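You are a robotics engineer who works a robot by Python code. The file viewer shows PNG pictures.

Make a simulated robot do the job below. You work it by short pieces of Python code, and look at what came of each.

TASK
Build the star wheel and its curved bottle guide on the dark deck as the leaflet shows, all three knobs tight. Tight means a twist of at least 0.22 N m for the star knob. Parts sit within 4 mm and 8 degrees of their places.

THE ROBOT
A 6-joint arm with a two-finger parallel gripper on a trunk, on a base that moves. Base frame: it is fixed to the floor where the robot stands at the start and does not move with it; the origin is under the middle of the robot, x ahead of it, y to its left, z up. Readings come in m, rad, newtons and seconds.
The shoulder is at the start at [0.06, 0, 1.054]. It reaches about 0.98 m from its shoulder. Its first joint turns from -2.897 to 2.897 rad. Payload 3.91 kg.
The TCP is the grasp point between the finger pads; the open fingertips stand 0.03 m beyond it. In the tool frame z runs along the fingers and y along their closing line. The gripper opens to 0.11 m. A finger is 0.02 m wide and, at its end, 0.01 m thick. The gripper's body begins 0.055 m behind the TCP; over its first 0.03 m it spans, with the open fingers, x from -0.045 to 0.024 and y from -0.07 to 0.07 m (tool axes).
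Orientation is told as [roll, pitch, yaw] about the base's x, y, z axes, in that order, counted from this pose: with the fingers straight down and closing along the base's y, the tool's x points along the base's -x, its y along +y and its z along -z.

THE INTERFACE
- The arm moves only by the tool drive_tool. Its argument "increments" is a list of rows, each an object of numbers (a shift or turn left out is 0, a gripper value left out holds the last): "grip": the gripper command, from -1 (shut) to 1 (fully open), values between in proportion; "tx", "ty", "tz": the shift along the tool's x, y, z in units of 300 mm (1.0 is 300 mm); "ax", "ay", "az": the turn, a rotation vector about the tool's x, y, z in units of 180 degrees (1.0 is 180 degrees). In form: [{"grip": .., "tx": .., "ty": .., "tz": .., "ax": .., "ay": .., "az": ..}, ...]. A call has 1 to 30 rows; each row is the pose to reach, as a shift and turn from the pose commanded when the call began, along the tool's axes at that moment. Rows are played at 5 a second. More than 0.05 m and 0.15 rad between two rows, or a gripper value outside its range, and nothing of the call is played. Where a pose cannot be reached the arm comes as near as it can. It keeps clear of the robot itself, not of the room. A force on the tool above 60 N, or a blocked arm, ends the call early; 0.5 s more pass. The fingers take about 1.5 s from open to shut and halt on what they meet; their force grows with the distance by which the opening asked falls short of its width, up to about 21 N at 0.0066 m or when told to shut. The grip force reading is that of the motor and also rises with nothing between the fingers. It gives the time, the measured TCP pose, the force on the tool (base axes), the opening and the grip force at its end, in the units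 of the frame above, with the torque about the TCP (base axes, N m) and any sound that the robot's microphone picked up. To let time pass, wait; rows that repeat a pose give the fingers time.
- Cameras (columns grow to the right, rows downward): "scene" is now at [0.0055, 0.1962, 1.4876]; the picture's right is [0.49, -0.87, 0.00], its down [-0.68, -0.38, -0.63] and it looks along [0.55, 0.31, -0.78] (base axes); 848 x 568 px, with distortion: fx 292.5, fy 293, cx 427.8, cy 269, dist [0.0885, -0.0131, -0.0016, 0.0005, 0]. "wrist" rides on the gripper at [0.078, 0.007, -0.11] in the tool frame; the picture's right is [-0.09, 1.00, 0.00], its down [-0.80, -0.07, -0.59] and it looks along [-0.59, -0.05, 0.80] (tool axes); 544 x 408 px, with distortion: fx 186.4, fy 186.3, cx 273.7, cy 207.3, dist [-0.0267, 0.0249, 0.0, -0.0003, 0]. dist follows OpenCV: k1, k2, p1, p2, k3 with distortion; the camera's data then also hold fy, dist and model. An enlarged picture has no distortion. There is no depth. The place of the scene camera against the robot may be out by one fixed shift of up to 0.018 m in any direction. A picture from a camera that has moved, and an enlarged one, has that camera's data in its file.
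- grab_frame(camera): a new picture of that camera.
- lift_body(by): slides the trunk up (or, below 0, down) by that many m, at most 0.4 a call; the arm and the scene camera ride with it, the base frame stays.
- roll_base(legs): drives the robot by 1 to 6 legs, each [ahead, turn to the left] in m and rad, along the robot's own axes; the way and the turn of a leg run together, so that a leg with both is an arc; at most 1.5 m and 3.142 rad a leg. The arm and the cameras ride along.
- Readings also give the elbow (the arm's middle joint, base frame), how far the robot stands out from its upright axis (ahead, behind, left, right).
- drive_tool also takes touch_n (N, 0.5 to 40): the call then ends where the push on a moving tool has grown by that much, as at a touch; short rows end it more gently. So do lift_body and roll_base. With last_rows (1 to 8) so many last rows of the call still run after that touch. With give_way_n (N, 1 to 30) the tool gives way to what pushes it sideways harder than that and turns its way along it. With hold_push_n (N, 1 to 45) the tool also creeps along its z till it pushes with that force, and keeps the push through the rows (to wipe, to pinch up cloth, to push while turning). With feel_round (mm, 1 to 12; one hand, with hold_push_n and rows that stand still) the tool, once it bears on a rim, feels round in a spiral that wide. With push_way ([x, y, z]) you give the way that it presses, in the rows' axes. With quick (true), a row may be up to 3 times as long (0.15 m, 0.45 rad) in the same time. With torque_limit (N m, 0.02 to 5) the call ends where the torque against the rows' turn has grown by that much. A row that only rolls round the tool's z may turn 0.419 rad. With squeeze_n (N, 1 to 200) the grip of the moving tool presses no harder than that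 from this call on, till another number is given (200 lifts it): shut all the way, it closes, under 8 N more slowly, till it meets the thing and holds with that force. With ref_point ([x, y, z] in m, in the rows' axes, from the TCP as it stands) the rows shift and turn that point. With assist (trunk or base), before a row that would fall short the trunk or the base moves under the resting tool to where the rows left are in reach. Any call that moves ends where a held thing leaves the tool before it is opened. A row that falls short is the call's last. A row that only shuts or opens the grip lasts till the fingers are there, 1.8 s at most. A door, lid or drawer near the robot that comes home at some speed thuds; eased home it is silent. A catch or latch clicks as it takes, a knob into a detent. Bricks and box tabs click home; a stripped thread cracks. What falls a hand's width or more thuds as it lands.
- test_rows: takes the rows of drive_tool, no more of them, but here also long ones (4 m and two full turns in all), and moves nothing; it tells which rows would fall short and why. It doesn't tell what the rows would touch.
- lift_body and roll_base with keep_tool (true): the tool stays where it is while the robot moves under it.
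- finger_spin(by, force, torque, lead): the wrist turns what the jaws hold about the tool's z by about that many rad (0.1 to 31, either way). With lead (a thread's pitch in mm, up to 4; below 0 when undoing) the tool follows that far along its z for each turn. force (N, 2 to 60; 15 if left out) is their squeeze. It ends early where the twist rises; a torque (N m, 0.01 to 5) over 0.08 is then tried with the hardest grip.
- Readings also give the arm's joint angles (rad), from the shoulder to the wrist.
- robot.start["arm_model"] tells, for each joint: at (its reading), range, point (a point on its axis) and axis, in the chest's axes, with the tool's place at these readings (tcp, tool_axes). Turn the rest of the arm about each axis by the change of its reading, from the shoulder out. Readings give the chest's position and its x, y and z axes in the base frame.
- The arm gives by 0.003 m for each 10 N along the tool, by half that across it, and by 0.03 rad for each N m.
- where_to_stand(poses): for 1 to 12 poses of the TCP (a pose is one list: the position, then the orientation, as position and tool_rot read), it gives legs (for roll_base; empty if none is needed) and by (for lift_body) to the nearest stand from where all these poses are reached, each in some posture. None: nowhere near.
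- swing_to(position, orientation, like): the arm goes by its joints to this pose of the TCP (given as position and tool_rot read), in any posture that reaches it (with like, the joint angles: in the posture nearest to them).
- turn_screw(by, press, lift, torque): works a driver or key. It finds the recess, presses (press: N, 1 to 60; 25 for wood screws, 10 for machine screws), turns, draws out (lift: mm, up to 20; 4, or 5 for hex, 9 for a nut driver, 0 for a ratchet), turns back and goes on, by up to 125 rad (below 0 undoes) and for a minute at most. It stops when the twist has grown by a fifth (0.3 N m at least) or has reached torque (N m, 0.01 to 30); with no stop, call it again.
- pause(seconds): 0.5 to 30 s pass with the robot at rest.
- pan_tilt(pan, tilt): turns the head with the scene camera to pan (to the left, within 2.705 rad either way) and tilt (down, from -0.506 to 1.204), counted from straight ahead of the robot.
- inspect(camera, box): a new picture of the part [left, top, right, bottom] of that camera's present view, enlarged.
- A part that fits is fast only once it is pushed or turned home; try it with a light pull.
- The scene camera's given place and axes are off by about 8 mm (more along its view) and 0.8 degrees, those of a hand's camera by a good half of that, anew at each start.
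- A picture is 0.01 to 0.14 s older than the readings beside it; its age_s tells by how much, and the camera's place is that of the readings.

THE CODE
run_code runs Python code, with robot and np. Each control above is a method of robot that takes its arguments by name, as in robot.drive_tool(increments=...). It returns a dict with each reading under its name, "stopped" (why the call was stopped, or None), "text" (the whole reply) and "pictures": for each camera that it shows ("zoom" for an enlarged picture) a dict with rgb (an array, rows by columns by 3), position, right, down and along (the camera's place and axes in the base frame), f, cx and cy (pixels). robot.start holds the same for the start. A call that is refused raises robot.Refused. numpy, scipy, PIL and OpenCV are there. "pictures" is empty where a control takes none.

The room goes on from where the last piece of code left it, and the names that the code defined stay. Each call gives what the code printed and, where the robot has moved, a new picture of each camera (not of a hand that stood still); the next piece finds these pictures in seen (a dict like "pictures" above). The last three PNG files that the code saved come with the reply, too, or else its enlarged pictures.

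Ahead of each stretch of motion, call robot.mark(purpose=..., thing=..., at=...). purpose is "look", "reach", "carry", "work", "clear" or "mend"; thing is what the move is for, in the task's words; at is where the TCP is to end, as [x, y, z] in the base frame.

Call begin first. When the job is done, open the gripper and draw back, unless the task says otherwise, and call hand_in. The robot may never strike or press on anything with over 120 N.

Request:
begin()

```text
The code runs in /workdir/runs/start0.
clock: 0.0
position: [0.463, -0.1739, 1.1197]
tool_rot: [0.0, 0.002, 0.0]
ft_force: [-0.9, -0.6, -0.9]
moment: [-0.01, 0.02, -0.01]
width: 0.11
finger_force: 0.1
joint angles: [0.41, 0.124, 0.0, 1.878, 0.0, 1.14, -0.41]
elbow: [0.1405, -0.0352, 1.4462]
trunk travel left (down, up): [-0.479, 0.131]
robot x, y, heading: [-0.0018, -0.0011, -0.002]
stands out: [0.516, 0.26, 0.276, 0.263]
chest position: [0.0005, 0.0011, 1.0536]
chest axes: [[1.0, 0.0, -0.0001], [0.0, 1.0, 0.0], [0.0001, 0.0, 1.0]]
head pan, tilt: [0.513, 0.89]
at 0 s; pictures: scene, wrist
```

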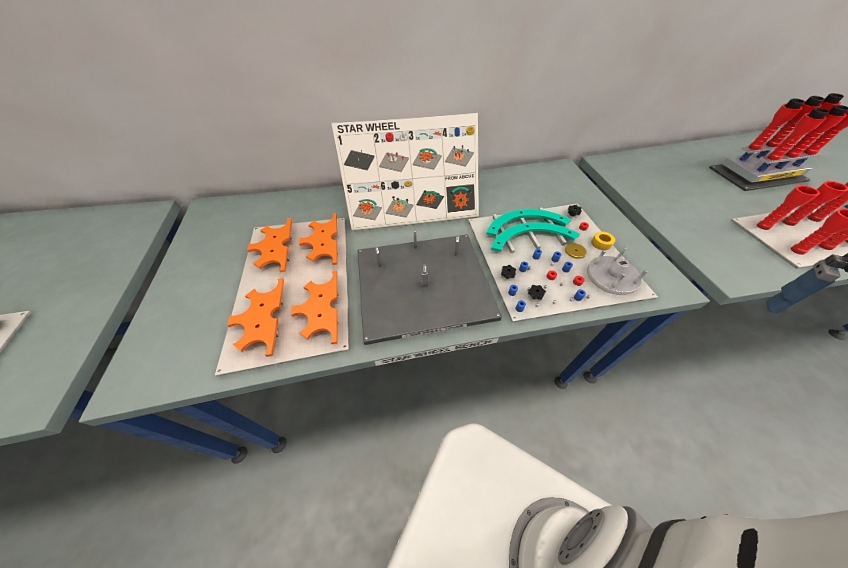

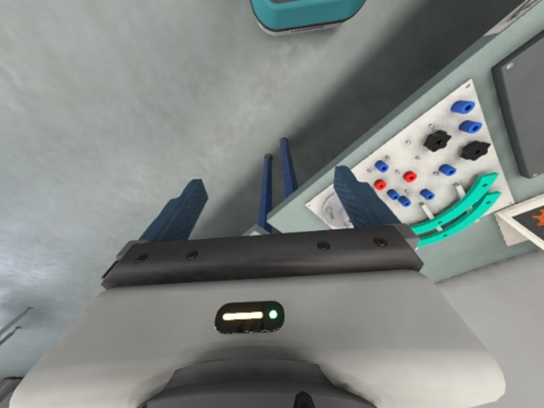

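```python
from PIL import Image
import json
print(robot.start.keys())
print(robot.start["arm_model"])
def sv(p,name):
    Image.fromarray(np.asarray(p['rgb']).astype(np.uint8)).save(name)
def insp(cam,box,name):
    r=robot.inspect(camera=cam,box=box)
    p=r['pictures']['zoom']; sv(p,name); return p
z=insp('scene',[325,105,490,235],'a.png')
print({k:v for k,v in z.items() if k!='rgb'}, z['rgb'].shape)
z2=insp('scene',[465,190,665,330],'b.png')
z3=insp('scene',[205,205,365,385],'c.png')
print({k:v for k,v in robot.start['pictures']['scene'].items() if k!='rgb'})
```

```text
dict_keys(['stopped', 'text', 'clock', 'position', 'tool_rot', 'ft_force', 'moment', 'width', 'finger_force', 'joint angles', 'elbow', 'trunk travel left (down, up)', 'robot x, y, heading', 'stands out', 'chest position', 'chest axes', 'head pan, tilt', 'pictures', 'arm_model'])
{'at': [0.41033, 0.12462, 0.0, 1.87763, -0.00017, 1.13953, -0.41015], 'range': [[-2.86234, 2.86234], [-1.46608, 2.05949], [0.0, 0.0], [0.03491, 2.56563], [-2.86234, 2.86234], [-2.00713, 2.00713], [-3.00197, 3.00197]], 'point': [[0.0599, 0.0, -0.1598], [0.0599, 0.0, 0.0002], [0.0736, -0.006, 0.1192], [0.1398, -0.0348, 0.3924], [0.253, -0.084, 0.3772], [0.4626, -0.1752, 0.272], [0.4625, -0.1752, 0.202]], 'axis': [[0.0001, 0.0, -1.0], [0.3989, 0.917, 0.0], [0.0, 0.0, 0.0], [0.3989, 0.917, 0.0], [0.833, -0.3623, -0.4181], [0.3988, 0.917, -0.0001], [-0.0001, 0.0, -1.0]], 'slides': [False, False, False, False, False, False, False], 'tcp': [0.4625, -0.1752, 0.067], 'tool_axes': [[-1.0, 0.0001, 0.0001], [0.0001, 1.0, 0.0], [-0.0001, 0.0, -1.0]]}
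{'position': array([0.0055, 0.1962, 1.4876]), 'right': array([ 0.4913, -0.871 ,  0.    ]), 'down': array([-0.677 , -0.3818, -0.6292]), 'along': array([ 0.548 ,  0.3092, -0.7772]), 'f': 1329.9, 'cx': 514.4, 'cy': 724.0, 'age_s': 0.046} (572, 848, 3)
{'position': array([0.0055, 0.1962, 1.4876]), 'right': array([ 0.4913, -0.871 ,  0.    ]), 'down': array([-0.677 , -0.3818, -0.6292]), 'along': array([ 0.548 ,  0.3092, -0.7772]), 'f': 292.5, 'cx': 427.8, 'cy': 269.0, 'fy': 293.0, 'dist': array([ 0.0885, -0.0131, -0.0016,  0.0005,  0.    ]), 'model': 'radial', 'age_s': 0.046}
at 0 s; pictures: a.png, b.png, c.png
```

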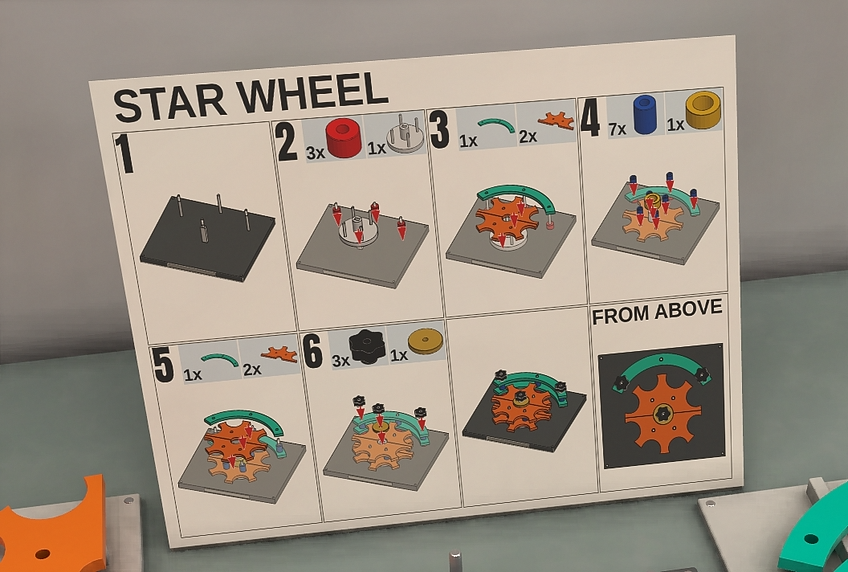

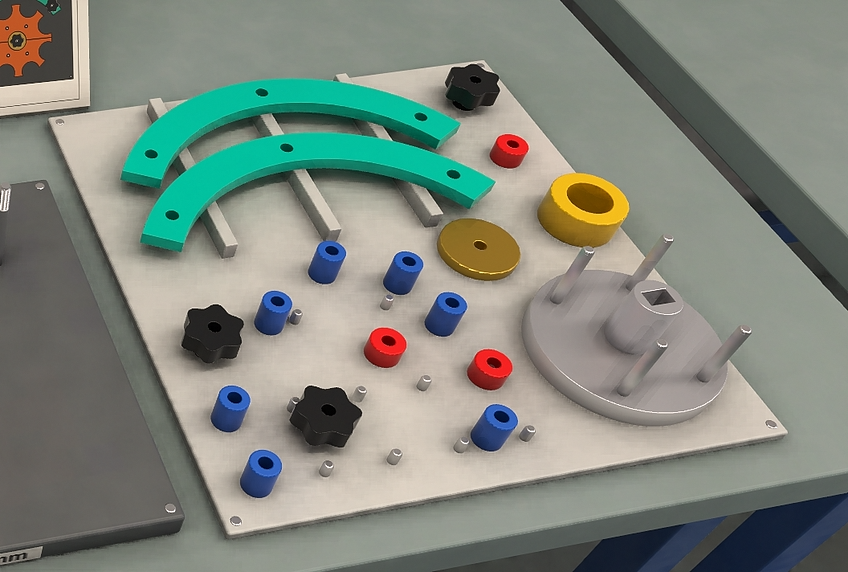

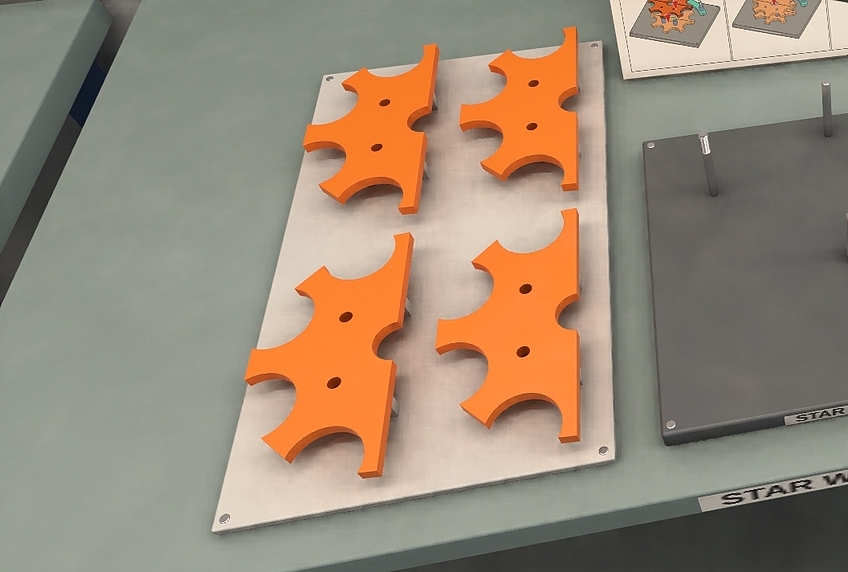

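```python
z=insp('scene',[335,128,412,184],'a.png')
z2=insp('scene',[405,122,482,178],'b.png')
z3=insp('scene',[340,175,417,231],'c.png')
```

```text
at 0 s; pictures: a.png, b.png, c.png
```

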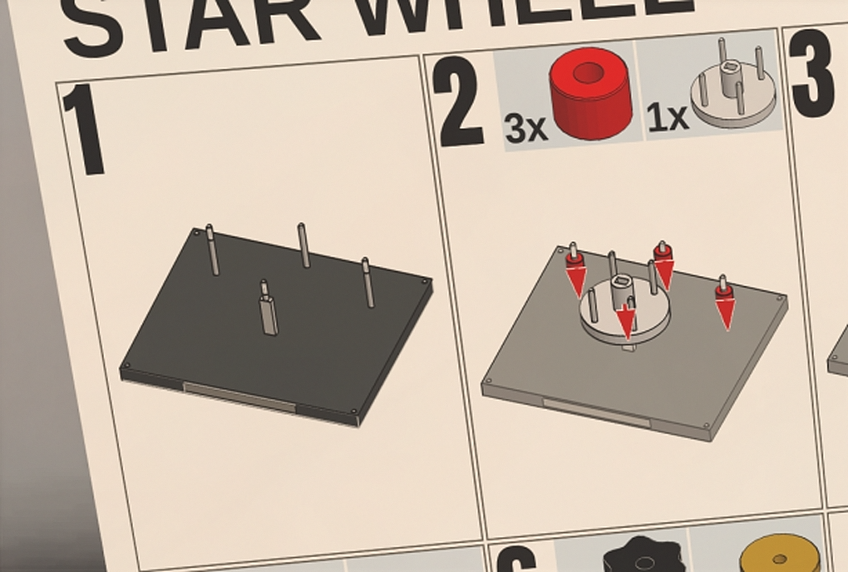

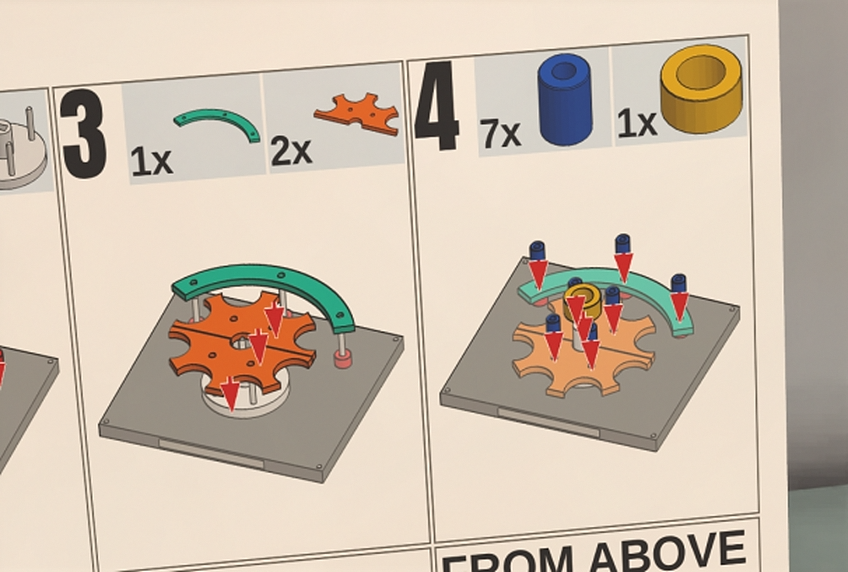

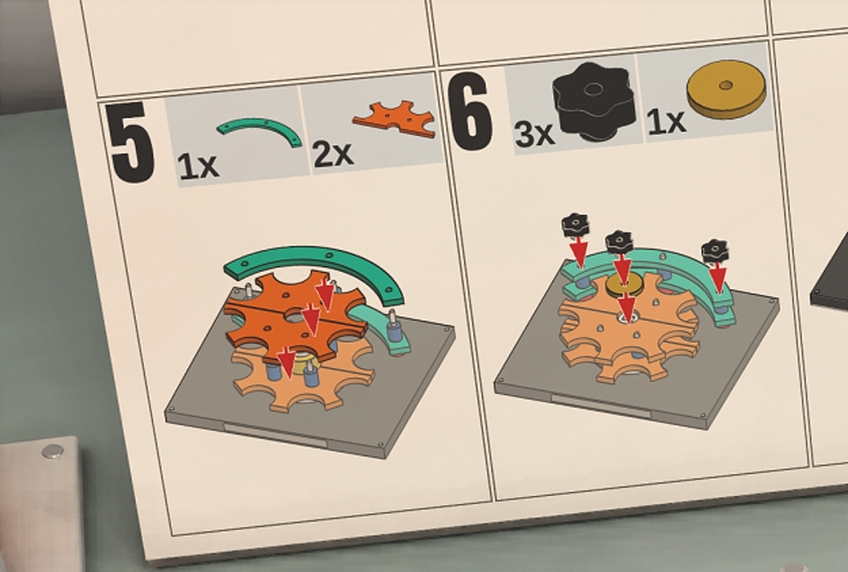

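```python
z=insp('scene',[408,168,485,224],'a.png')
z2=insp('scene',[345,220,515,350],'b.png')
z3=insp('scene',[365,310,505,375],'c.png')
```

```text
at 0 s; pictures: a.png, b.png, c.png
```

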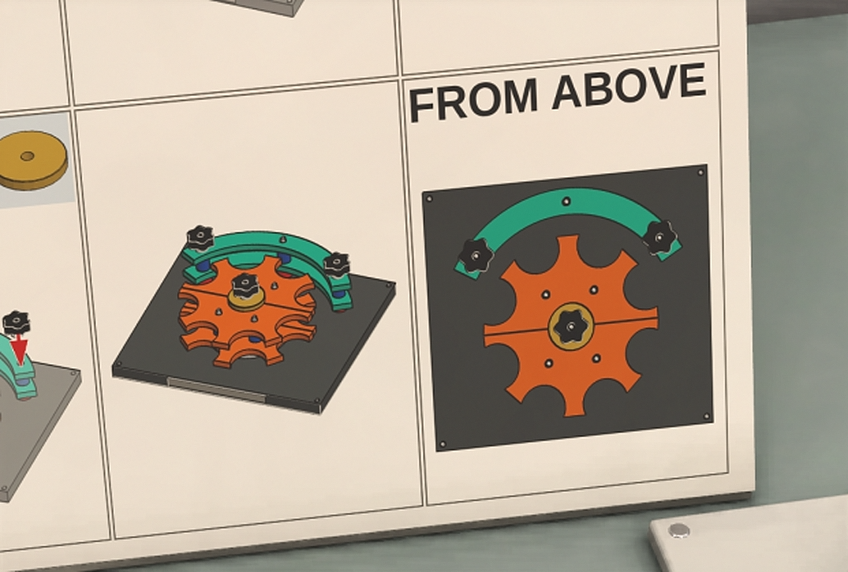

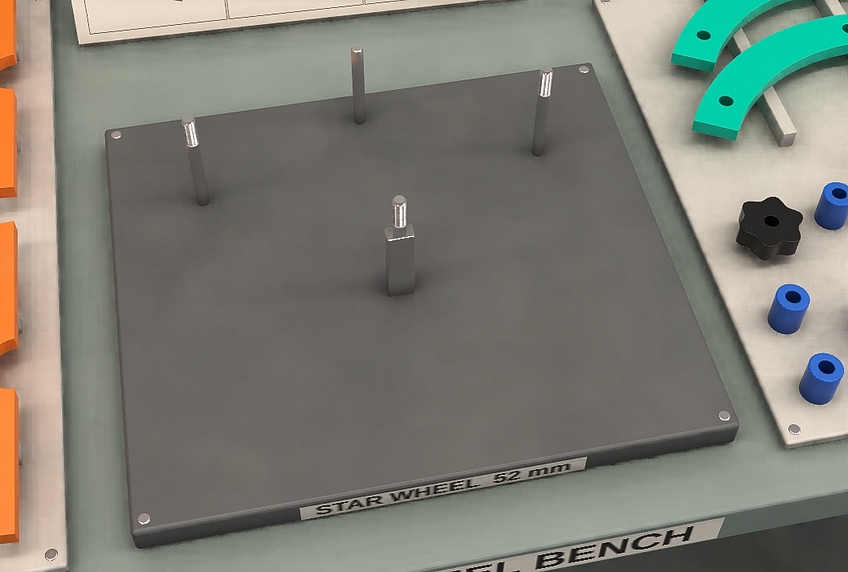

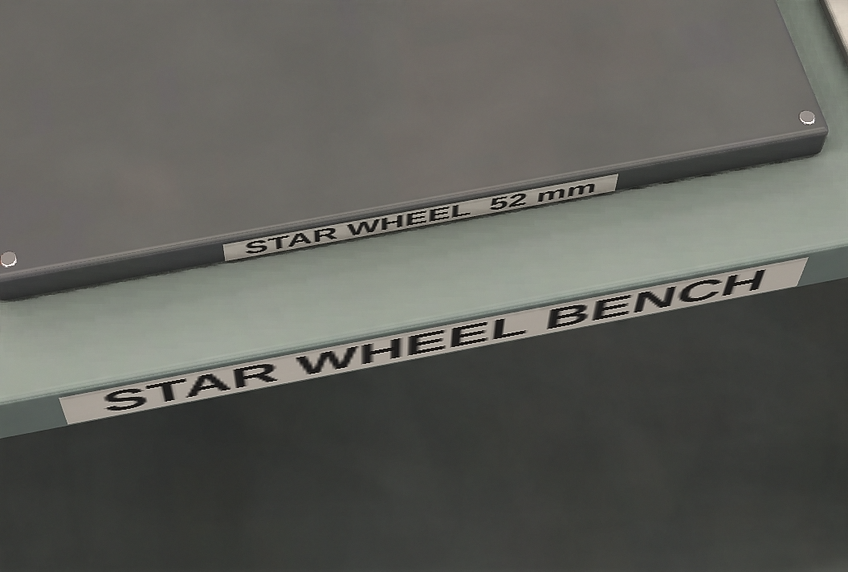

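```python
import cv2
from scipy.spatial.transform import Rotation as Rot
np.set_printoptions(precision=4,suppress=True,linewidth=160)
def camR(p): return np.array([p['right'],p['down'],p['along']],float)  # rows
def K(p): return np.array([[p['f'],0,p['cx']],[0,p.get('fy',p['f']),p['cy']],[0,0,1.]])
def ray(p,u,v):
    if p.get('dist') is not None:
        x=cv2.undistortPointsIter(np.array([[[u,v]]],float),K(p),np.array(p['dist'],float),None,None,(3,100,1e-10))[0,0]
    else:
        x=[(u-p['cx'])/p['f'],(v-p['cy'])/p.get('fy',p['f'])]
    d=camR(p).T@np.array([x[0],x[1],1.]); return d/np.linalg.norm(d)
def proj(p,P):
    P=np.atleast_2d(np.array(P,float)); c=(P-np.array(p['position']))@camR(p).T
    d=np.array(p['dist'],float) if p.get('dist') is not None else np.zeros(5)
    return cv2.projectPoints(c,np.zeros(3),np.zeros(3),K(p),d)[0][:,0,:]
def onz(p,u,v,z):
    d=ray(p,u,v); o=np.array(p['position'],float); return o+d*(z-o[2])/d[2]
def tri(obs):
    A=np.zeros((3,3));b=np.zeros(3)
    for p,u,v in obs:
        d=ray(p,u,v);M=np.eye(3)-np.outer(d,d);A+=M;b+=M@np.array(p['position'])
    X=np.linalg.solve(A,b)
    res=[np.linalg.norm((np.eye(3)-np.outer(ray(p,u,v),ray(p,u,v)))@(X-np.array(p['position']))) for p,u,v in obs]
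    return X,np.array(res)
S0=robot.start['pictures']['scene'];W0=robot.start['pictures']['wrist']
zt=insp('scene',[465,190,665,330],'b.png')
zw=insp('wrist',[330,50,544,250],'a.png')
zd=insp('scene',[345,220,515,350],'c.png')
print({k:v for k,v in zw.items() if k!='rgb'}, zw['rgb'].shape)
```

```text
{'position': array([ 0.3846, -0.1673,  1.2311]), 'right': array([ 0.0882,  0.9961, -0.0001]), 'down': array([ 0.8016, -0.0709,  0.5936]), 'along': array([ 0.5913, -0.0523, -0.8047]), 'f': 379.5, 'cx': -16.3, 'cy': 322.0, 'age_s': 0.055} (410, 544, 3)
at 0 s; pictures: b.png, a.png, c.png
```

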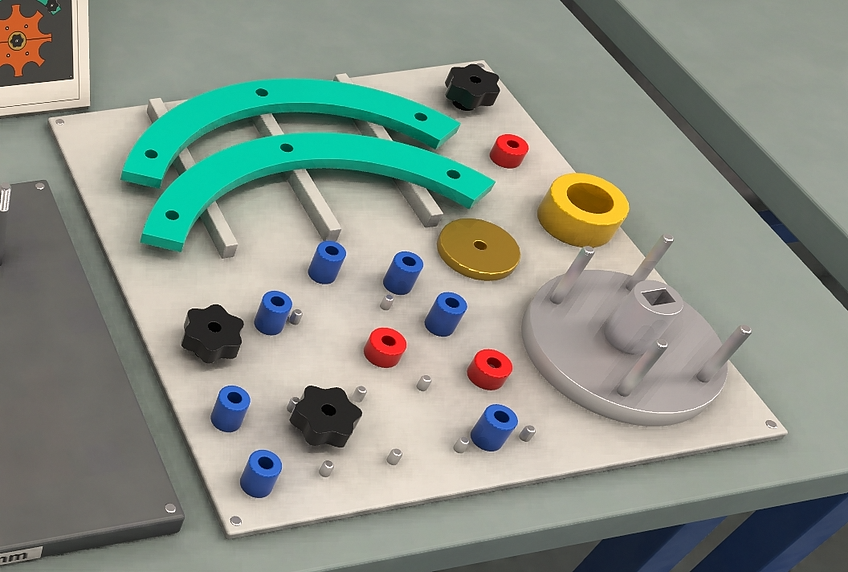

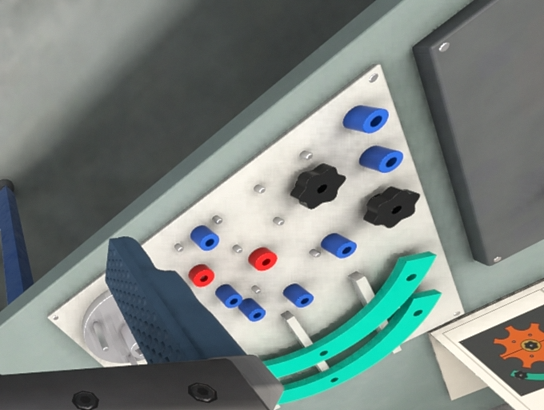

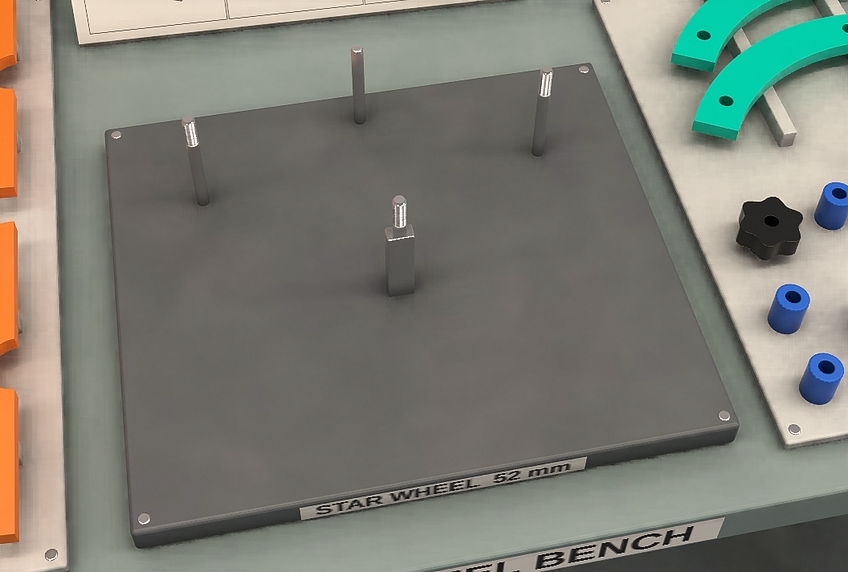

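```python
pairs={'tray FL':((236,521),(374,78)),'tray FR':((771,424),(55,317)),'deck FR':((170,509),(444,47)),'deck BR':((40,185),(497,259)),
'knob1':((329,410),(322,188)),'knob2':((214,327),(397,209)),'blue1':((264,459),(376,120)),'blue2':((234,395),(392,161)),'guidehole':((172,215),(412,277)),'guidehole2':((287,148),(322,353))}
for k,(a,b) in pairs.items():
    print(k,*tri([(zt,*a),(zw,*b)]))
for z in [0.80]:
  for k,uv in {'FL':(144,519),'FR':(724,415),'BR':(584,69),'BL':(116,135),'c':(400,288),'p1':(203,203),'p2':(360,121),'p3':(538,153)}.items(): print(k,onz(zd,*uv,z))
```

```text
tray FL [0.444  0.1881 0.8187] [0.0019 0.0019]
tray FR [ 0.6889 -0.0978  0.8199] [0.0017 0.0017]
deck FR [0.4244 0.2267 0.8299] [0.002 0.002]
deck BR [0.6446 0.4175 0.8292] [0.0028 0.0028]
knob1 [0.5344 0.1629 0.8444] [0.0024 0.0024]
knob2 [0.5643 0.2513 0.8434] [0.0025 0.0025]
blue1 [0.4763 0.1869 0.8439] [0.0039 0.0039]
blue2 [0.5144 0.22   0.8444] [0.0034 0.0034]
guidehole [0.6518 0.3149 0.8424] [0.0022 0.0022]
guidehole2 [0.7673 0.2634 0.8402] [0.0018 0.0018]
FL [0.2188 0.4949 0.8   ]
FR [0.447  0.2294 0.8   ]
BR [0.6765 0.4284 0.8   ]
BL [0.4498 0.6935 0.8   ]
c [0.4326 0.4481 0.8   ]
p1 [0.4285 0.6021 0.8   ]
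p2 [0.5479 0.5476 0.8   ]
p3 [0.5833 0.4214 0.8   ]
at 0 s; pictures: none, as the robot has not moved
```

```python
zl=z3=insp('scene',[205,205,365,385],'c.png')
D={k:onz(zd,*uv,0.83) for k,uv in {'FL':(144,519),'FR':(724,415),'BR':(584,69),'BL':(116,135),'c':(400,288),'p1':(203,203),'p2':(360,121),'p3':(538,153)}.items()}
t=(D['FR']-D['FL'])+(D['BR']-D['BL']); t/=np.linalg.norm(t); n=np.array([-t[1],t[0],0]); print(n,np.degrees(np.arctan2(n[1],n[0])))
def bf(P): return np.array([P@n,-(P@t),P[2]])
for k in D: print(k,D[k],bf(D[k]))
T={'knob3':(476,79,.844),'red3':(513,144,.832),'yel':(590,195,.845),'wash':(480,245,.825),'hub':(659,297,.87),'b1':(264,459,.844),'b2':(234,395,.844),'b3':(277,300,.844),'b4':(331,250,.844),'b5':(407,260,.844),'b6':(451,302,.844),'b7':(500,414,.844),'r1':(388,341,.832),'r2':(494,363,.832),'k1':(329,410,.844),'k2':(214,327,.844),'g1a':(172,215,.842),'g1b':(287,148,.842),'g1c':(453,174,.842),'g2a':(151,154,.842),'g2b':(262,92,.842),'g2c':(420,117,.842)}
TP={k:onz(zt,*v) for k,v in T.items()}
for k in TP: print(k,TP[k],bf(TP[k]))
L={'s1a':(526,289),'s1b':(523,352),'s2a':(346,317),'s2b':(334,383),'s3a':(533,83),'s3b':(532,127),'s4a':(385,103),'s4b':(377,148)}
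for k,v in L.items(): P=onz(zl,*v,0.845); TP[k]=P; print(k,P,bf(P))
for uv in [(80,422),(710,300),(380,358),(190,200),(575,158)]: P=onz(S0,*uv,0.813); print('edge',P,bf(P))
for uv in [(275,452),(238,462),(562,388),(590,382)]: P=onz(S0,*uv,0.0); print('foot',P,bf(P))
for uv in [(475,423),(445,432),(387,566),(600,497)]: 
    print('white',[onz(S0,*uv,z) for z in (0.25,0.6,0.9,1.1)])
for uv in [(352,229),(479,216)]: P=onz(S0,*uv,0.813); print('leaflet',P,bf(P))
```

```text
[0.7591 0.6509 0.    ] 40.61225514627181
FL [0.2095 0.4819 0.83  ] [0.4727 0.2295 0.83  ]
FR [0.4277 0.228  0.83  ] [ 0.4731 -0.1053  0.83  ]
BR [0.6472 0.4183 0.83  ] [ 0.7636 -0.1038  0.83  ]
BL [0.4304 0.6718 0.83  ] [0.764  0.2298 0.83  ]
c [0.414  0.4371 0.83  ] [0.5988 0.0623 0.83  ]
p1 [0.41   0.5844 0.83  ] [0.6917 0.1767 0.83  ]
p2 [0.5242 0.5323 0.83  ] [0.7444 0.0629 0.83  ]
p3 [0.5581 0.4116 0.83  ] [ 0.6916 -0.0509  0.83  ]
knob3 [0.9222 0.1536 0.844 ] [ 0.8001 -0.4837  0.844 ]
red3 [0.8725 0.1096 0.832 ] [ 0.7337 -0.4847  0.832 ]
yel [0.8259 0.0496 0.845 ] [ 0.6593 -0.4999  0.845 ]
wash [0.756  0.1077 0.825 ] [ 0.6439 -0.4104  0.825 ]
hub [ 0.7155 -0.0013  0.87  ] [ 0.5423 -0.4667  0.87  ]
b1 [0.4806 0.1885 0.844 ] [ 0.4875 -0.1698  0.844 ]
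b2 [0.5188 0.2213 0.844 ] [ 0.5378 -0.1697  0.844 ]
b3 [0.6116 0.2221 0.844 ] [ 0.6088 -0.2295  0.844 ]
b4 [0.6766 0.2028 0.844 ] [ 0.6456 -0.2864  0.844 ]
b5 [0.6938 0.1526 0.844 ] [ 0.626  -0.3358  0.844 ]
b6 [0.6694 0.116  0.844 ] [ 0.5836 -0.3477  0.844 ]
b7 [0.5888 0.0664 0.844 ] [ 0.4902 -0.3329  0.844 ]
r1 [0.6246 0.1442 0.832 ] [ 0.568  -0.2971  0.832 ]
r2 [0.641  0.0764 0.832 ] [ 0.5363 -0.3593  0.832 ]
k1 [0.5376 0.1636 0.844 ] [ 0.5146 -0.2257  0.844 ]
k2 [0.5669 0.2521 0.844 ] [ 0.5945 -0.1776  0.844 ]
g1a [0.6553 0.3158 0.842 ] [ 0.703  -0.1869  0.842 ]
g1b [0.7679 0.2636 0.842 ] [ 0.7545 -0.2997  0.842 ]
g1c [0.802  0.1441 0.842 ] [ 0.7027 -0.4127  0.842 ]
g2a [0.7094 0.3536 0.842 ] [ 0.7687 -0.1933  0.842 ]
g2b [0.8227 0.3018 0.842 ] [ 0.821  -0.3064  0.842 ]
g2c [0.8553 0.1821 0.842 ] [ 0.7678 -0.4185  0.842 ]
s1a [0.2434 0.6512 0.845 ] [0.6086 0.3359 0.845 ]
s1b [0.1976 0.6127 0.845 ] [0.5488 0.3365 0.845 ]
s2a [0.1523 0.758  0.845 ] [0.609  0.4763 0.845 ]
s2b [0.1066 0.7192 0.845 ] [0.5491 0.4766 0.845 ]
s3a [0.4302 0.8121 0.845 ] [0.8552 0.3364 0.845 ]
s3b [0.3846 0.7722 0.845 ] [0.7946 0.3358 0.845 ]
s4a [0.3394 0.917  0.845 ] [0.8546 0.4752 0.845 ]
s4b [0.2941 0.8783 0.845 ] [0.795  0.4753 0.845 ]
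edge [-0.188   0.8669  0.813 ] [0.4216 0.7805 0.813 ]
edge [ 0.7477 -0.2195  0.813 ] [ 0.4248 -0.6533  0.813 ]
edge [0.1901 0.4302 0.813 ] [0.4243 0.2028 0.813 ]
edge [0.3434 1.3272 0.813 ] [1.1246 0.784  0.813 ]
edge [1.2829 0.2267 0.813 ] [ 1.1215 -0.6629  0.813 ]
foot [-0.1262  0.8618  0.    ] [0.4652 0.7363 0.    ]
foot [-0.2184  0.9664  0.    ] [0.4633 0.8758 0.    ]
foot [ 0.7296 -0.1372  0.    ] [ 0.4646 -0.5791  0.    ]
foot [ 0.8262 -0.2447  0.    ] [ 0.4679 -0.7236  0.    ]
white [array([0.3173, 0.1688, 0.25  ]), array([0.2291, 0.1765, 0.6   ]), array([0.1535, 0.1832, 0.9   ]), array([0.1031, 0.1876, 1.1   ])]
white [array([0.2353, 0.2533, 0.25  ]), array([0.1703, 0.2371, 0.6   ]), array([0.1146, 0.2233, 0.9   ]), array([0.0775, 0.2141, 1.1   ])]
white [array([-0.1388,  0.2504,  0.25  ]), array([-0.098 ,  0.2351,  0.6   ]), array([-0.063 ,  0.2219,  0.9   ]), array([-0.0397,  0.2132,  1.1   ])]
white [array([ 0.3289, -0.256 ,  0.25  ]), array([ 0.2374, -0.1281,  0.6   ]), array([ 0.159 , -0.0185,  0.9   ]), array([0.1068, 0.0546, 1.1   ])]
leaflet [0.5058 0.7664 0.813 ] [0.8829 0.2525 0.813 ]
leaflet [0.7725 0.4261 0.813 ] [ 0.8637 -0.1794  0.813 ]
at 0 s; pictures: c.png
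```

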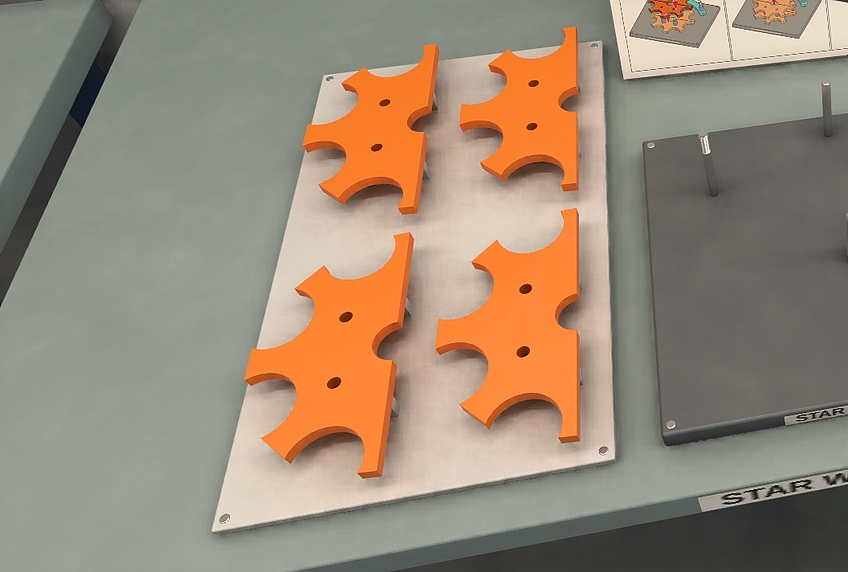

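```python
from scipy.optimize import least_squares
AM=robot.start['arm_model']
q0=np.array(AM['at']);PT=np.array(AM['point']);AX=np.array(AM['axis']);RG=np.array(AM['range'])
def fk(q):
    R=np.eye(3);p=np.zeros(3)
    for i in range(7):
        if i==2: continue
        Ri=Rot.from_rotvec(AX[i]/np.linalg.norm(AX[i])*(q[i]-q0[i])).as_matrix()
        p=p+R@(PT[i]-Ri@PT[i]);R=R@Ri
    return R@np.array(AM['tcp'])+p, R@np.array(AM['tool_axes']).T
R0=np.diag([-1.,1,-1])
def Rtool(rpy): return Rot.from_euler('xyz',rpy).as_matrix()@R0
def ik(p,R,qi=None):
    idx=[0,1,3,4,5,6]
    if qi is None:
        a=-np.arctan2(p[1],p[0]-0.06); yaw=np.arctan2(-R[1,0],-R[0,0])
        qi=np.array([a,0.5,0,1.5,0,1.1,np.clip(-a-yaw,-2.9,2.9)])
    def f(x):
        q=np.zeros(7);q[idx]=x;pp,RR=fk(q)
        return np.r_[pp-p,0.3*Rot.from_matrix(RR@R.T).as_rotvec()]
    s=least_squares(f,np.clip(qi[idx],RG[idx,0]+1e-3,RG[idx,1]-1e-3),bounds=(RG[idx,0],RG[idx,1]))
    q=np.zeros(7);q[idx]=s.x
    return q,np.linalg.norm(s.fun)
pts={'knob3':(0.80,-0.484),'s4':(0.84,0.53),'b1':(0.4875,-0.17),'c':(0.599,0.062),'near':(0.51,0.062),'hub':(0.542,-0.467),'g2':(0.821,-0.306)}
for n0,l0,dz in [(0.18,0.02,0),(0.2,0.02,0),(0.22,0.02,0),(0.22,0.02,0.06)]:
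    print(n0,l0,dz)
    for k,(a,b) in pts.items():
        o=[]
        for z in (0.86,0.97):
            q,e=ik(np.array([a-n0,b-l0,z-1.0536-dz]),Rtool([0,0,0])); o.append((q[[0,1,3,5]].round(2),round(e,4)))
        print('  ',k,o)
th=np.arctan2(n[1],n[0])
def B2W(a,b,z): return a*n-b*t+np.array([0,0,z])
poses=[list(B2W(a,b,z))+[0,0,th] for (a,b) in pts.values() for z in (0.86,)]+[list(B2W(.84,.53,.95))+[0,0,th],list(B2W(.8,-.484,.95))+[0,0,th]]
r=robot.where_to_stand(poses=poses);print(r['text'])
```

```text
0.18 0.02 0
   knob3 [(array([0.73, 1.24, 0.65, 1.25]), np.float64(0.0)), (array([0.73, 1.16, 0.53, 1.46]), np.float64(0.0))]
   s4 [(array([-0.7 ,  1.46,  0.2 ,  1.46]), np.float64(0.0115)), (array([-0.7 ,  1.32,  0.2 ,  1.59]), np.float64(0.0191))]
   b1 [(array([0.65, 0.37, 2.51, 0.26]), np.float64(0.0)), (array([0.65, 0.06, 2.45, 0.63]), np.float64(0.0))]
   c [(array([-0.12,  0.43,  2.37,  0.34]), np.float64(0.0)), (array([-0.12,  0.16,  2.31,  0.67]), np.float64(0.0))]
   near [(array([-0.15,  0.35,  2.57,  0.26]), np.float64(0.0156)), (array([-0.15, -0.02,  2.55,  0.62]), np.float64(0.0))]
   hub [(array([1.02, 0.75, 1.67, 0.72]), np.float64(0.0)), (array([1.02, 0.59, 1.62, 0.93]), np.float64(0.0))]
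   g2 [(array([0.51, 0.95, 1.26, 0.93]), np.float64(0.0)), (array([0.51, 0.81, 1.21, 1.12]), np.float64(0.0))]
0.2 0.02 0
   knob3 [(array([0.75, 1.17, 0.8 , 1.17]), np.float64(0.0)), (array([0.75, 1.07, 0.71, 1.37]), np.float64(0.0))]
   s4 [(array([-0.72,  1.41,  0.31,  1.42]), np.float64(0.0)), (array([-0.72,  1.32,  0.2 ,  1.61]), np.float64(0.0067))]
   b1 [(array([0.7 , 0.35, 2.55, 0.24]), np.float64(0.0)), (array([0.7 , 0.03, 2.49, 0.63]), np.float64(0.0))]
   c [(array([-0.12,  0.41,  2.43,  0.31]), np.float64(0.0)), (array([-0.12,  0.12,  2.36,  0.65]), np.float64(0.0))]
   near [(array([-0.17,  0.35,  2.57,  0.29]), np.float64(0.0319)), (array([-0.17, -0.05,  2.57,  0.65]), np.float64(0.0097))]
   hub [(array([1.05, 0.74, 1.71, 0.7 ]), np.float64(0.0)), (array([1.05, 0.57, 1.66, 0.91]), np.float64(0.0))]
   g2 [(array([0.53, 0.91, 1.35, 0.89]), np.float64(0.0)), (array([0.53, 0.77, 1.29, 1.08]), np.float64(0.0))]
0.22 0.02 0
   knob3 [(array([0.77, 1.12, 0.92, 1.11]), np.float64(0.0)), (array([0.77, 1.  , 0.84, 1.3 ]), np.float64(0.0))]
   s4 [(array([-0.74,  1.27,  0.61,  1.27]), np.float64(0.0)), (array([-0.74,  1.19,  0.46,  1.49]), np.float64(0.0))]
   b1 [(array([0.74, 0.35, 2.57, 0.25]), np.float64(0.009)), (array([ 0.74, -0.01,  2.53,  0.62]), np.float64(0.0))]
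   c [(array([-0.13,  0.38,  2.48,  0.28]), np.float64(0.0)), (array([-0.13,  0.08,  2.42,  0.64]), np.float64(0.0))]
   near [(array([-0.18,  0.35,  2.57,  0.32]), np.float64(0.0482)), (array([-0.18, -0.08,  2.57,  0.69]), np.float64(0.0249))]
   hub [(array([1.08, 0.72, 1.75, 0.68]), np.float64(0.0)), (array([1.08, 0.55, 1.7 , 0.9 ]), np.float64(0.0))]
   g2 [(array([0.54, 0.87, 1.43, 0.84]), np.float64(0.0)), (array([0.54, 0.72, 1.38, 1.04]), np.float64(0.0))]
0.22 0.02 0.06
   knob3 [(array([0.77, 1.2 , 0.9 , 1.03]), np.float64(0.0)), (array([0.77, 1.06, 0.9 , 1.19]), np.float64(0.0))]
   s4 [(array([-0.74,  1.35,  0.59,  1.2 ]), np.float64(0.0)), (array([-0.74,  1.21,  0.57,  1.35]), np.float64(0.0))]
   b1 [(array([0.74, 0.56, 2.57, 0.03]), np.float64(0.0057)), (array([0.74, 0.17, 2.57, 0.41]), np.float64(0.0038))]
   c [(array([-0.13,  0.57,  2.47,  0.1 ]), np.float64(0.0)), (array([-0.13,  0.24,  2.47,  0.44]), np.float64(0.0))]
   near [(array([-0.18,  0.58,  2.57,  0.08]), np.float64(0.0444)), (array([-0.18,  0.15,  2.57,  0.5 ]), np.float64(0.0424))]
   hub [(array([1.08, 0.83, 1.74, 0.57]), np.float64(0.0)), (array([1.08, 0.63, 1.73, 0.77]), np.float64(0.0))]
   g2 [(array([0.54, 0.97, 1.42, 0.75]), np.float64(0.0)), (array([0.54, 0.8 , 1.41, 0.93]), np.float64(0.0))]
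legs: None
by: None
at 0 s; pictures: scene, wrist
```

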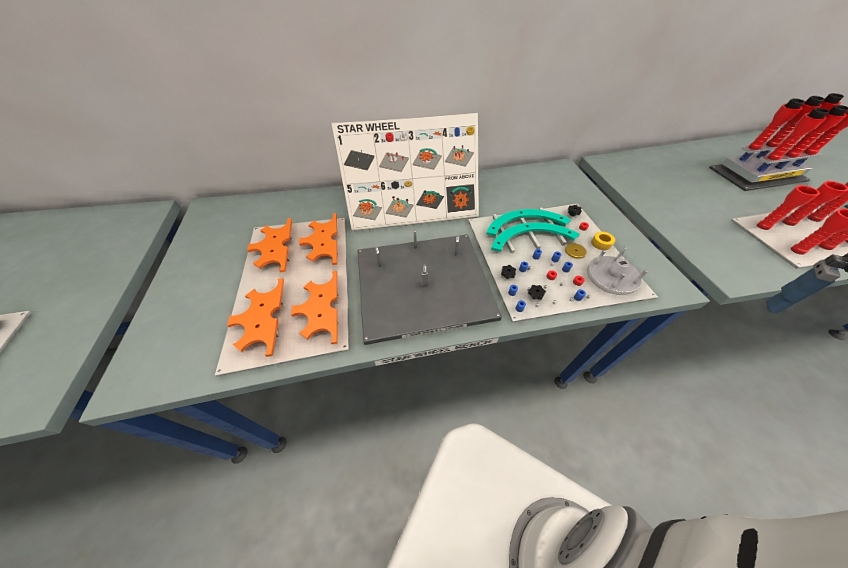

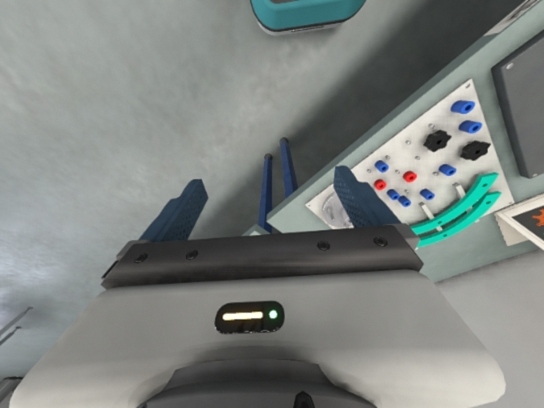

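```python
robot.mark(purpose="reach",thing="bench with deck and trays",at=list(map(float,B2W(0.628,-0.174,1.12))))
r=robot.roll_base(legs=[[0,float(th+0.002)],[0.167,0]]);print(r['text'])
r=robot.pan_tilt(pan=-0.3,tilt=0.98);print(r['text'])
```

```text
clock: 4.3
position: [0.5892, 0.2836, 1.1198]
tool_rot: [0.001, 0.001, 0.725]
ft_force: [0.3, -1.4, 0.7]
moment: [0.04, -0.03, 0.01]
width: 0.11
finger_force: 0.0
joint angles: [0.41, 0.124, 0.0, 1.878, 0.0, 1.138, -0.41]
elbow: [0.2522, 0.1734, 1.4451]
trunk travel left (down, up): [-0.479, 0.131]
robot x, y, heading: [0.1259, 0.1093, 0.733]
stands out: [0.515, 0.26, 0.276, 0.263]
chest position: [0.1278, 0.1069, 1.0534]
chest axes: [[0.747, 0.6648, -0.0003], [-0.6648, 0.747, 0.0], [0.0002, 0.0002, 1.0]]
head pan, tilt: [0.513, 0.89]
clock: 5.8
position: [0.5891, 0.2834, 1.1199]
tool_rot: [0.001, 0.001, 0.725]
ft_force: [0.2, 0.2, -0.6]
moment: [-0.02, 0.02, -0.03]
width: 0.11
finger_force: 0.1
joint angles: [0.41, 0.124, 0.0, 1.878, 0.0, 1.138, -0.41]
elbow: [0.2522, 0.1734, 1.4451]
trunk travel left (down, up): [-0.479, 0.131]
robot x, y, heading: [0.1259, 0.1093, 0.733]
stands out: [0.515, 0.26, 0.263, 0.263]
chest position: [0.1276, 0.1067, 1.0534]
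chest axes: [[0.747, 0.6648, -0.0001], [-0.6648, 0.747, 0.0], [0.0001, 0.0001, 1.0]]
head pan, tilt: [-0.3, 0.977]
at 6 s; pictures: scene, wrist
```

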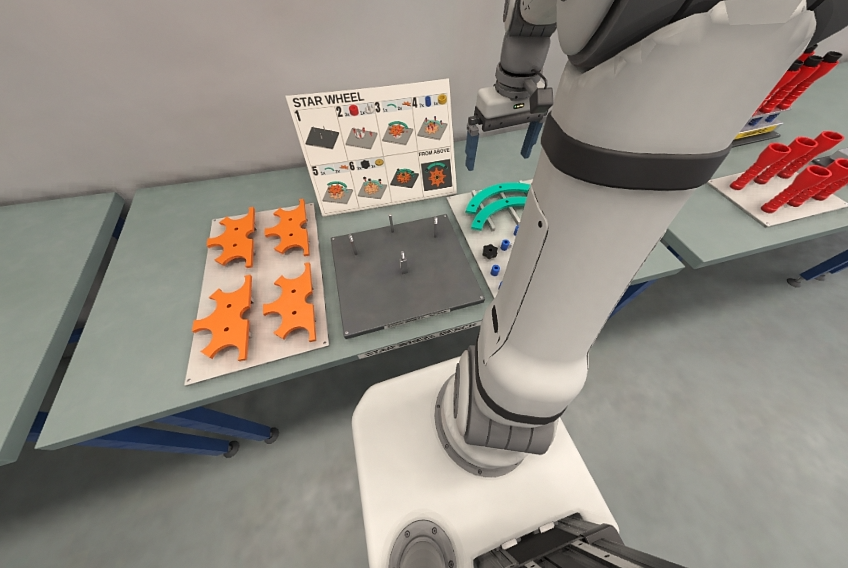

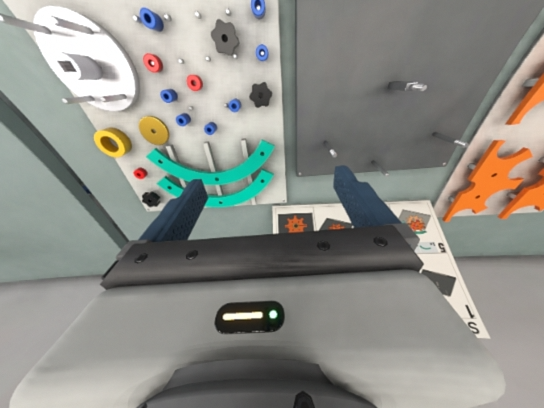

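```python
S1=seen['scene'];W1=seen['wrist']
print({k:v for k,v in S1.items() if k!='rgb'});print({k:v for k,v in W1.items() if k!='rgb'})
st1=r
zs1=insp('scene',[325,205,495,345],'a.png')
zw1=insp('wrist',[0,0,290,220],'b.png')
zw2=insp('wrist',[280,20,500,200],'c.png')
```

```text
{'position': array([0.0497, 0.2047, 1.4797]), 'right': array([ 0.4147, -0.91  ,  0.    ]), 'down': array([-0.7547, -0.344 , -0.5587]), 'along': array([ 0.5084,  0.2317, -0.8294]), 'f': 292.5, 'cx': 427.8, 'cy': 269.0, 'fy': 293.0, 'dist': array([ 0.0885, -0.0131, -0.0016,  0.0005,  0.    ]), 'model': 'radial', 'age_s': 0.052}
{'position': array([0.5261, 0.2369, 1.2313]), 'right': array([-0.596 ,  0.803 ,  0.0006]), 'down': array([0.6451, 0.4784, 0.5958]), 'along': array([ 0.4781,  0.3555, -0.8031]), 'f': 186.4, 'cx': 273.7, 'cy': 207.3, 'fy': 186.3, 'dist': array([-0.0267,  0.0249,  0.    , -0.0003,  0.    ]), 'model': 'radial', 'age_s': 0.027}
at 6 s; pictures: a.png, b.png, c.png
```

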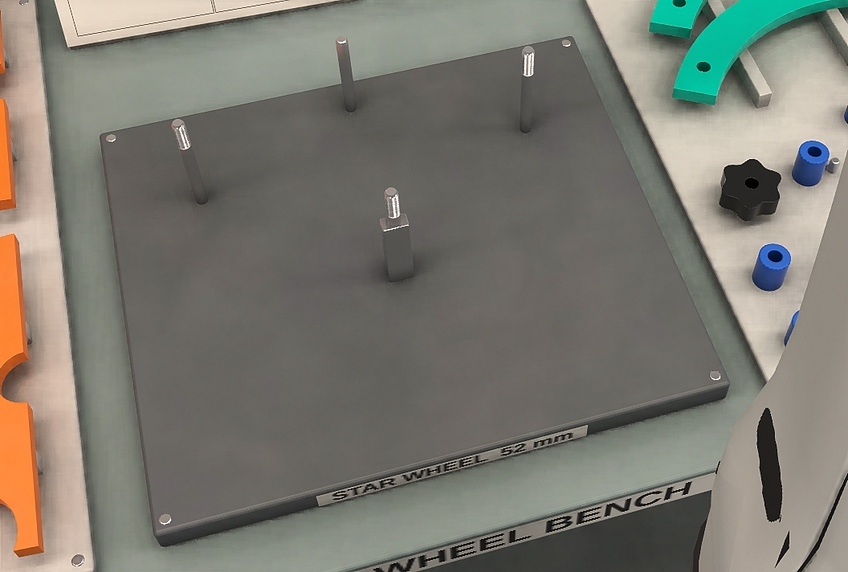

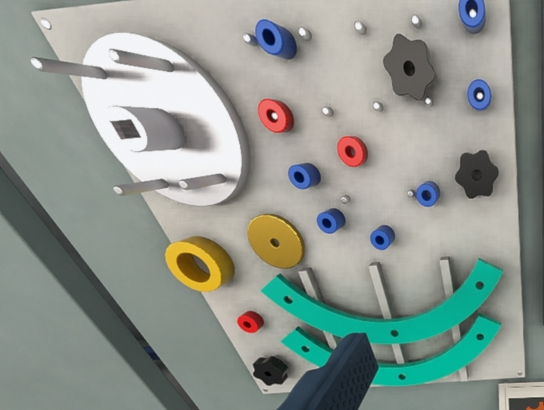

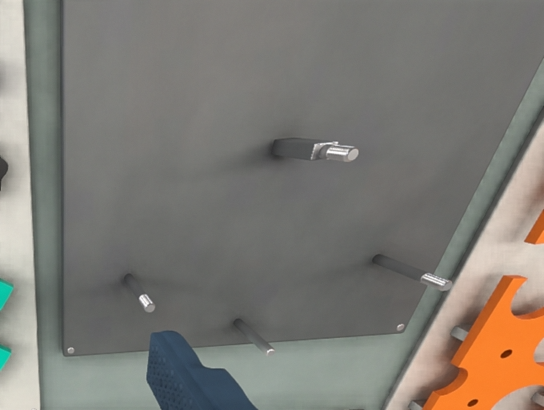

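```python
TH=float(th); RB=Rot.from_euler('z',TH).as_matrix()   # B->world
def w2b(P): return RB.T@np.array(P,float)
def b2w(P): return RB@np.array(P,float)
CAL={'wrist':np.zeros(6),'scene':np.zeros(6)}
class Cam:
    def __init__(s,p,kind):
        s.kind=kind; s.rgb=np.asarray(p['rgb']).astype(np.uint8); s.K=K(p); s.dist=np.array(p['dist'],float) if p.get('dist') is not None else np.zeros(5)
        R=camR(p).T; U,_,Vt=np.linalg.svd(R); s.R0=RB.T@(U@Vt); s.o0=w2b(p['position'])
    def pose(s,c=None):
        c=CAL[s.kind] if c is None else c
        return s.o0+s.R0@c[:3], s.R0@Rot.from_rotvec(c[3:]).as_matrix()
    def proj(s,P,c=None):
        o,R=s.pose(c); X=(np.atleast_2d(np.array(P,float))-o)@R
        x=X[:,0]/X[:,2];y=X[:,1]/X[:,2];k1,k2,p1,p2,k3=s.dist;r2=x*x+y*y;g=1+k1*r2+k2*r2*r2+k3*r2**3
        xd=x*g+2*p1*x*y+p2*(r2+2*x*x);yd=y*g+p1*(r2+2*y*y)+2*p2*x*y
        return np.c_[s.K[0,0]*xd+s.K[0,2],s.K[1,1]*yd+s.K[1,2]]
    def nrm(s,uv):
        return cv2.undistortPointsIter(np.array(uv,float).reshape(-1,1,2),s.K,s.dist,None,None,(3,100,1e-10))[:,0]
    def onz(s,uv,z):
        o,R=s.pose();x=s.nrm(uv);d=np.c_[x,np.ones(len(x))]@R.T
        return np.squeeze(o+d*((z-o[2])/d[:,2])[:,None])
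def full(kind): 
    r=robot.grab_frame(camera=kind); return Cam(r['pictures'][kind],kind)
def zoom(F,P,h):
    P=np.array(P,float); H,W=F.rgb.shape[:2]
    uv=F.proj([P+[a*h,b*h,0] for a in(-1,1) for b in (-1,1)])
    lo=uv.min(0);hi=uv.max(0);c=(lo+hi)/2;w=max(hi[0]-lo[0],(hi[1]-lo[1])*W/H,W/7.);hh=w*H/W
    w=min(w,W);hh=min(hh,H)
    x0=np.clip(c[0]-w/2,0,W-w);y0=np.clip(c[1]-hh/2,0,H-hh)
    r=robot.inspect(camera=F.kind,box=[int(x0),int(y0),int(min(W,x0+w+1)),int(min(H,y0+hh+1))])
    return Cam(r['pictures']['zoom'],F.kind)
def sample(C,P):
    sh=P.shape[:-1];uv=C.proj(P.reshape(-1,3)).astype(np.float32).reshape(*sh,2)
    return cv2.remap(C.rgb,uv[...,0],uv[...,1],cv2.INTER_CUBIC)
def ortho(C,P,h,N=280,tick=0.005,label=''):
    # picture: up=+X(B), left=+Y(B)
    g=np.linspace(h,-h,N);XX,YY=np.meshgrid(g,g,indexing='ij')
    im=sample(C,np.stack([P[0]+XX,P[1]+YY,np.full_like(XX,P[2])],-1)).copy()
    k=int(h/tick)
    for i in range(-k,k+1):
        a=int(round((N-1)/2*(1+i*tick/h)));L=10 if i==0 else 5
        cv2.line(im,(a,0),(a,L),(255,255,0),1);cv2.line(im,(0,a),(L,a),(255,255,0),1)
    if label: cv2.putText(im,label,(12,N-6),0,0.45,(255,255,0),1,cv2.LINE_AA)
    return im
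def o2p(P,h,N,Q): return (int(round(16*(N-1)/2*(1-(Q[1]-P[1])/h))),int(round(16*(N-1)/2*(1-(Q[0]-P[0])/h))))
def drawc(im,P,h,Q,r,col=(255,0,255)):
    N=im.shape[0];cv2.circle(im,o2p(P,h,N,Q),int(16*r/h*(N-1)/2),col,1,cv2.LINE_AA,4);cv2.circle(im,o2p(P,h,N,Q),16,col,-1,cv2.LINE_AA,4)
def tile(ims,name,cols=4):
    h,w=ims[0].shape[:2];rows=(len(ims)+cols-1)//cols;cols=min(cols,len(ims));o=np.zeros((rows*(h+2),cols*(w+2),3),np.uint8)
    for i,m in enumerate(ims): o[(i//cols)*(h+2):(i//cols)*(h+2)+h,(i%cols)*(w+2):(i%cols)*(w+2)+w]=m
    Image.fromarray(o).save(name)
Fs=full('scene');Fw=full('wrist')
cs1=Cam(zs1,'scene');cw2=Cam(zw2,'wrist');czd=Cam(zd,'scene')
def triC(obs):
    A=np.zeros((3,3));b=np.zeros(3);L=[]
    for C,uv in obs:
        o,R=C.pose();d=R@np.r_[C.nrm(uv)[0],1];d/=np.linalg.norm(d);M=np.eye(3)-np.outer(d,d);A+=M;b+=M@o;L.append((M,o))
    X=np.linalg.solve(A,b);return X,np.array([np.linalg.norm(M@(X-o)) for M,o in L])
G={}
for k,a,b in [('c',(391,191),(353,154)),('p1',(178,123),(448,285)),('p2',(341,40),(271,350)),('p3',(528,50),(150,308)),('BR',(567,43),(71,350)),('BL',(111,138),(401,327))]:
    G[k],e=triC([(cs1,a),(cw2,b)]);print(k,G[k],e)
ims=[]
ZZ={}
for F in (Fs,Fw):
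    for k in ['c','p1','p2','p3']:
        C=zoom(F,G[k],0.015);ZZ[F.kind,k]=C;ims.append(ortho(C,G[k],0.015,label=F.kind+k))
tile(ims,'a.png')
```

```text
c [0.5955 0.059  0.9129] [0.0072 0.0072]
p1 [0.691  0.1746 0.9033] [0.0067 0.0067]
p2 [0.7456 0.0609 0.8902] [0.0067 0.0067]
p3 [ 0.6938 -0.0549  0.9005] [0.0064 0.0064]
BR [ 0.7667 -0.1092  0.8206] [0.0057 0.0057]
BL [0.7642 0.2296 0.8233] [0.0062 0.0062]
at 6 s; pictures: a.png
```

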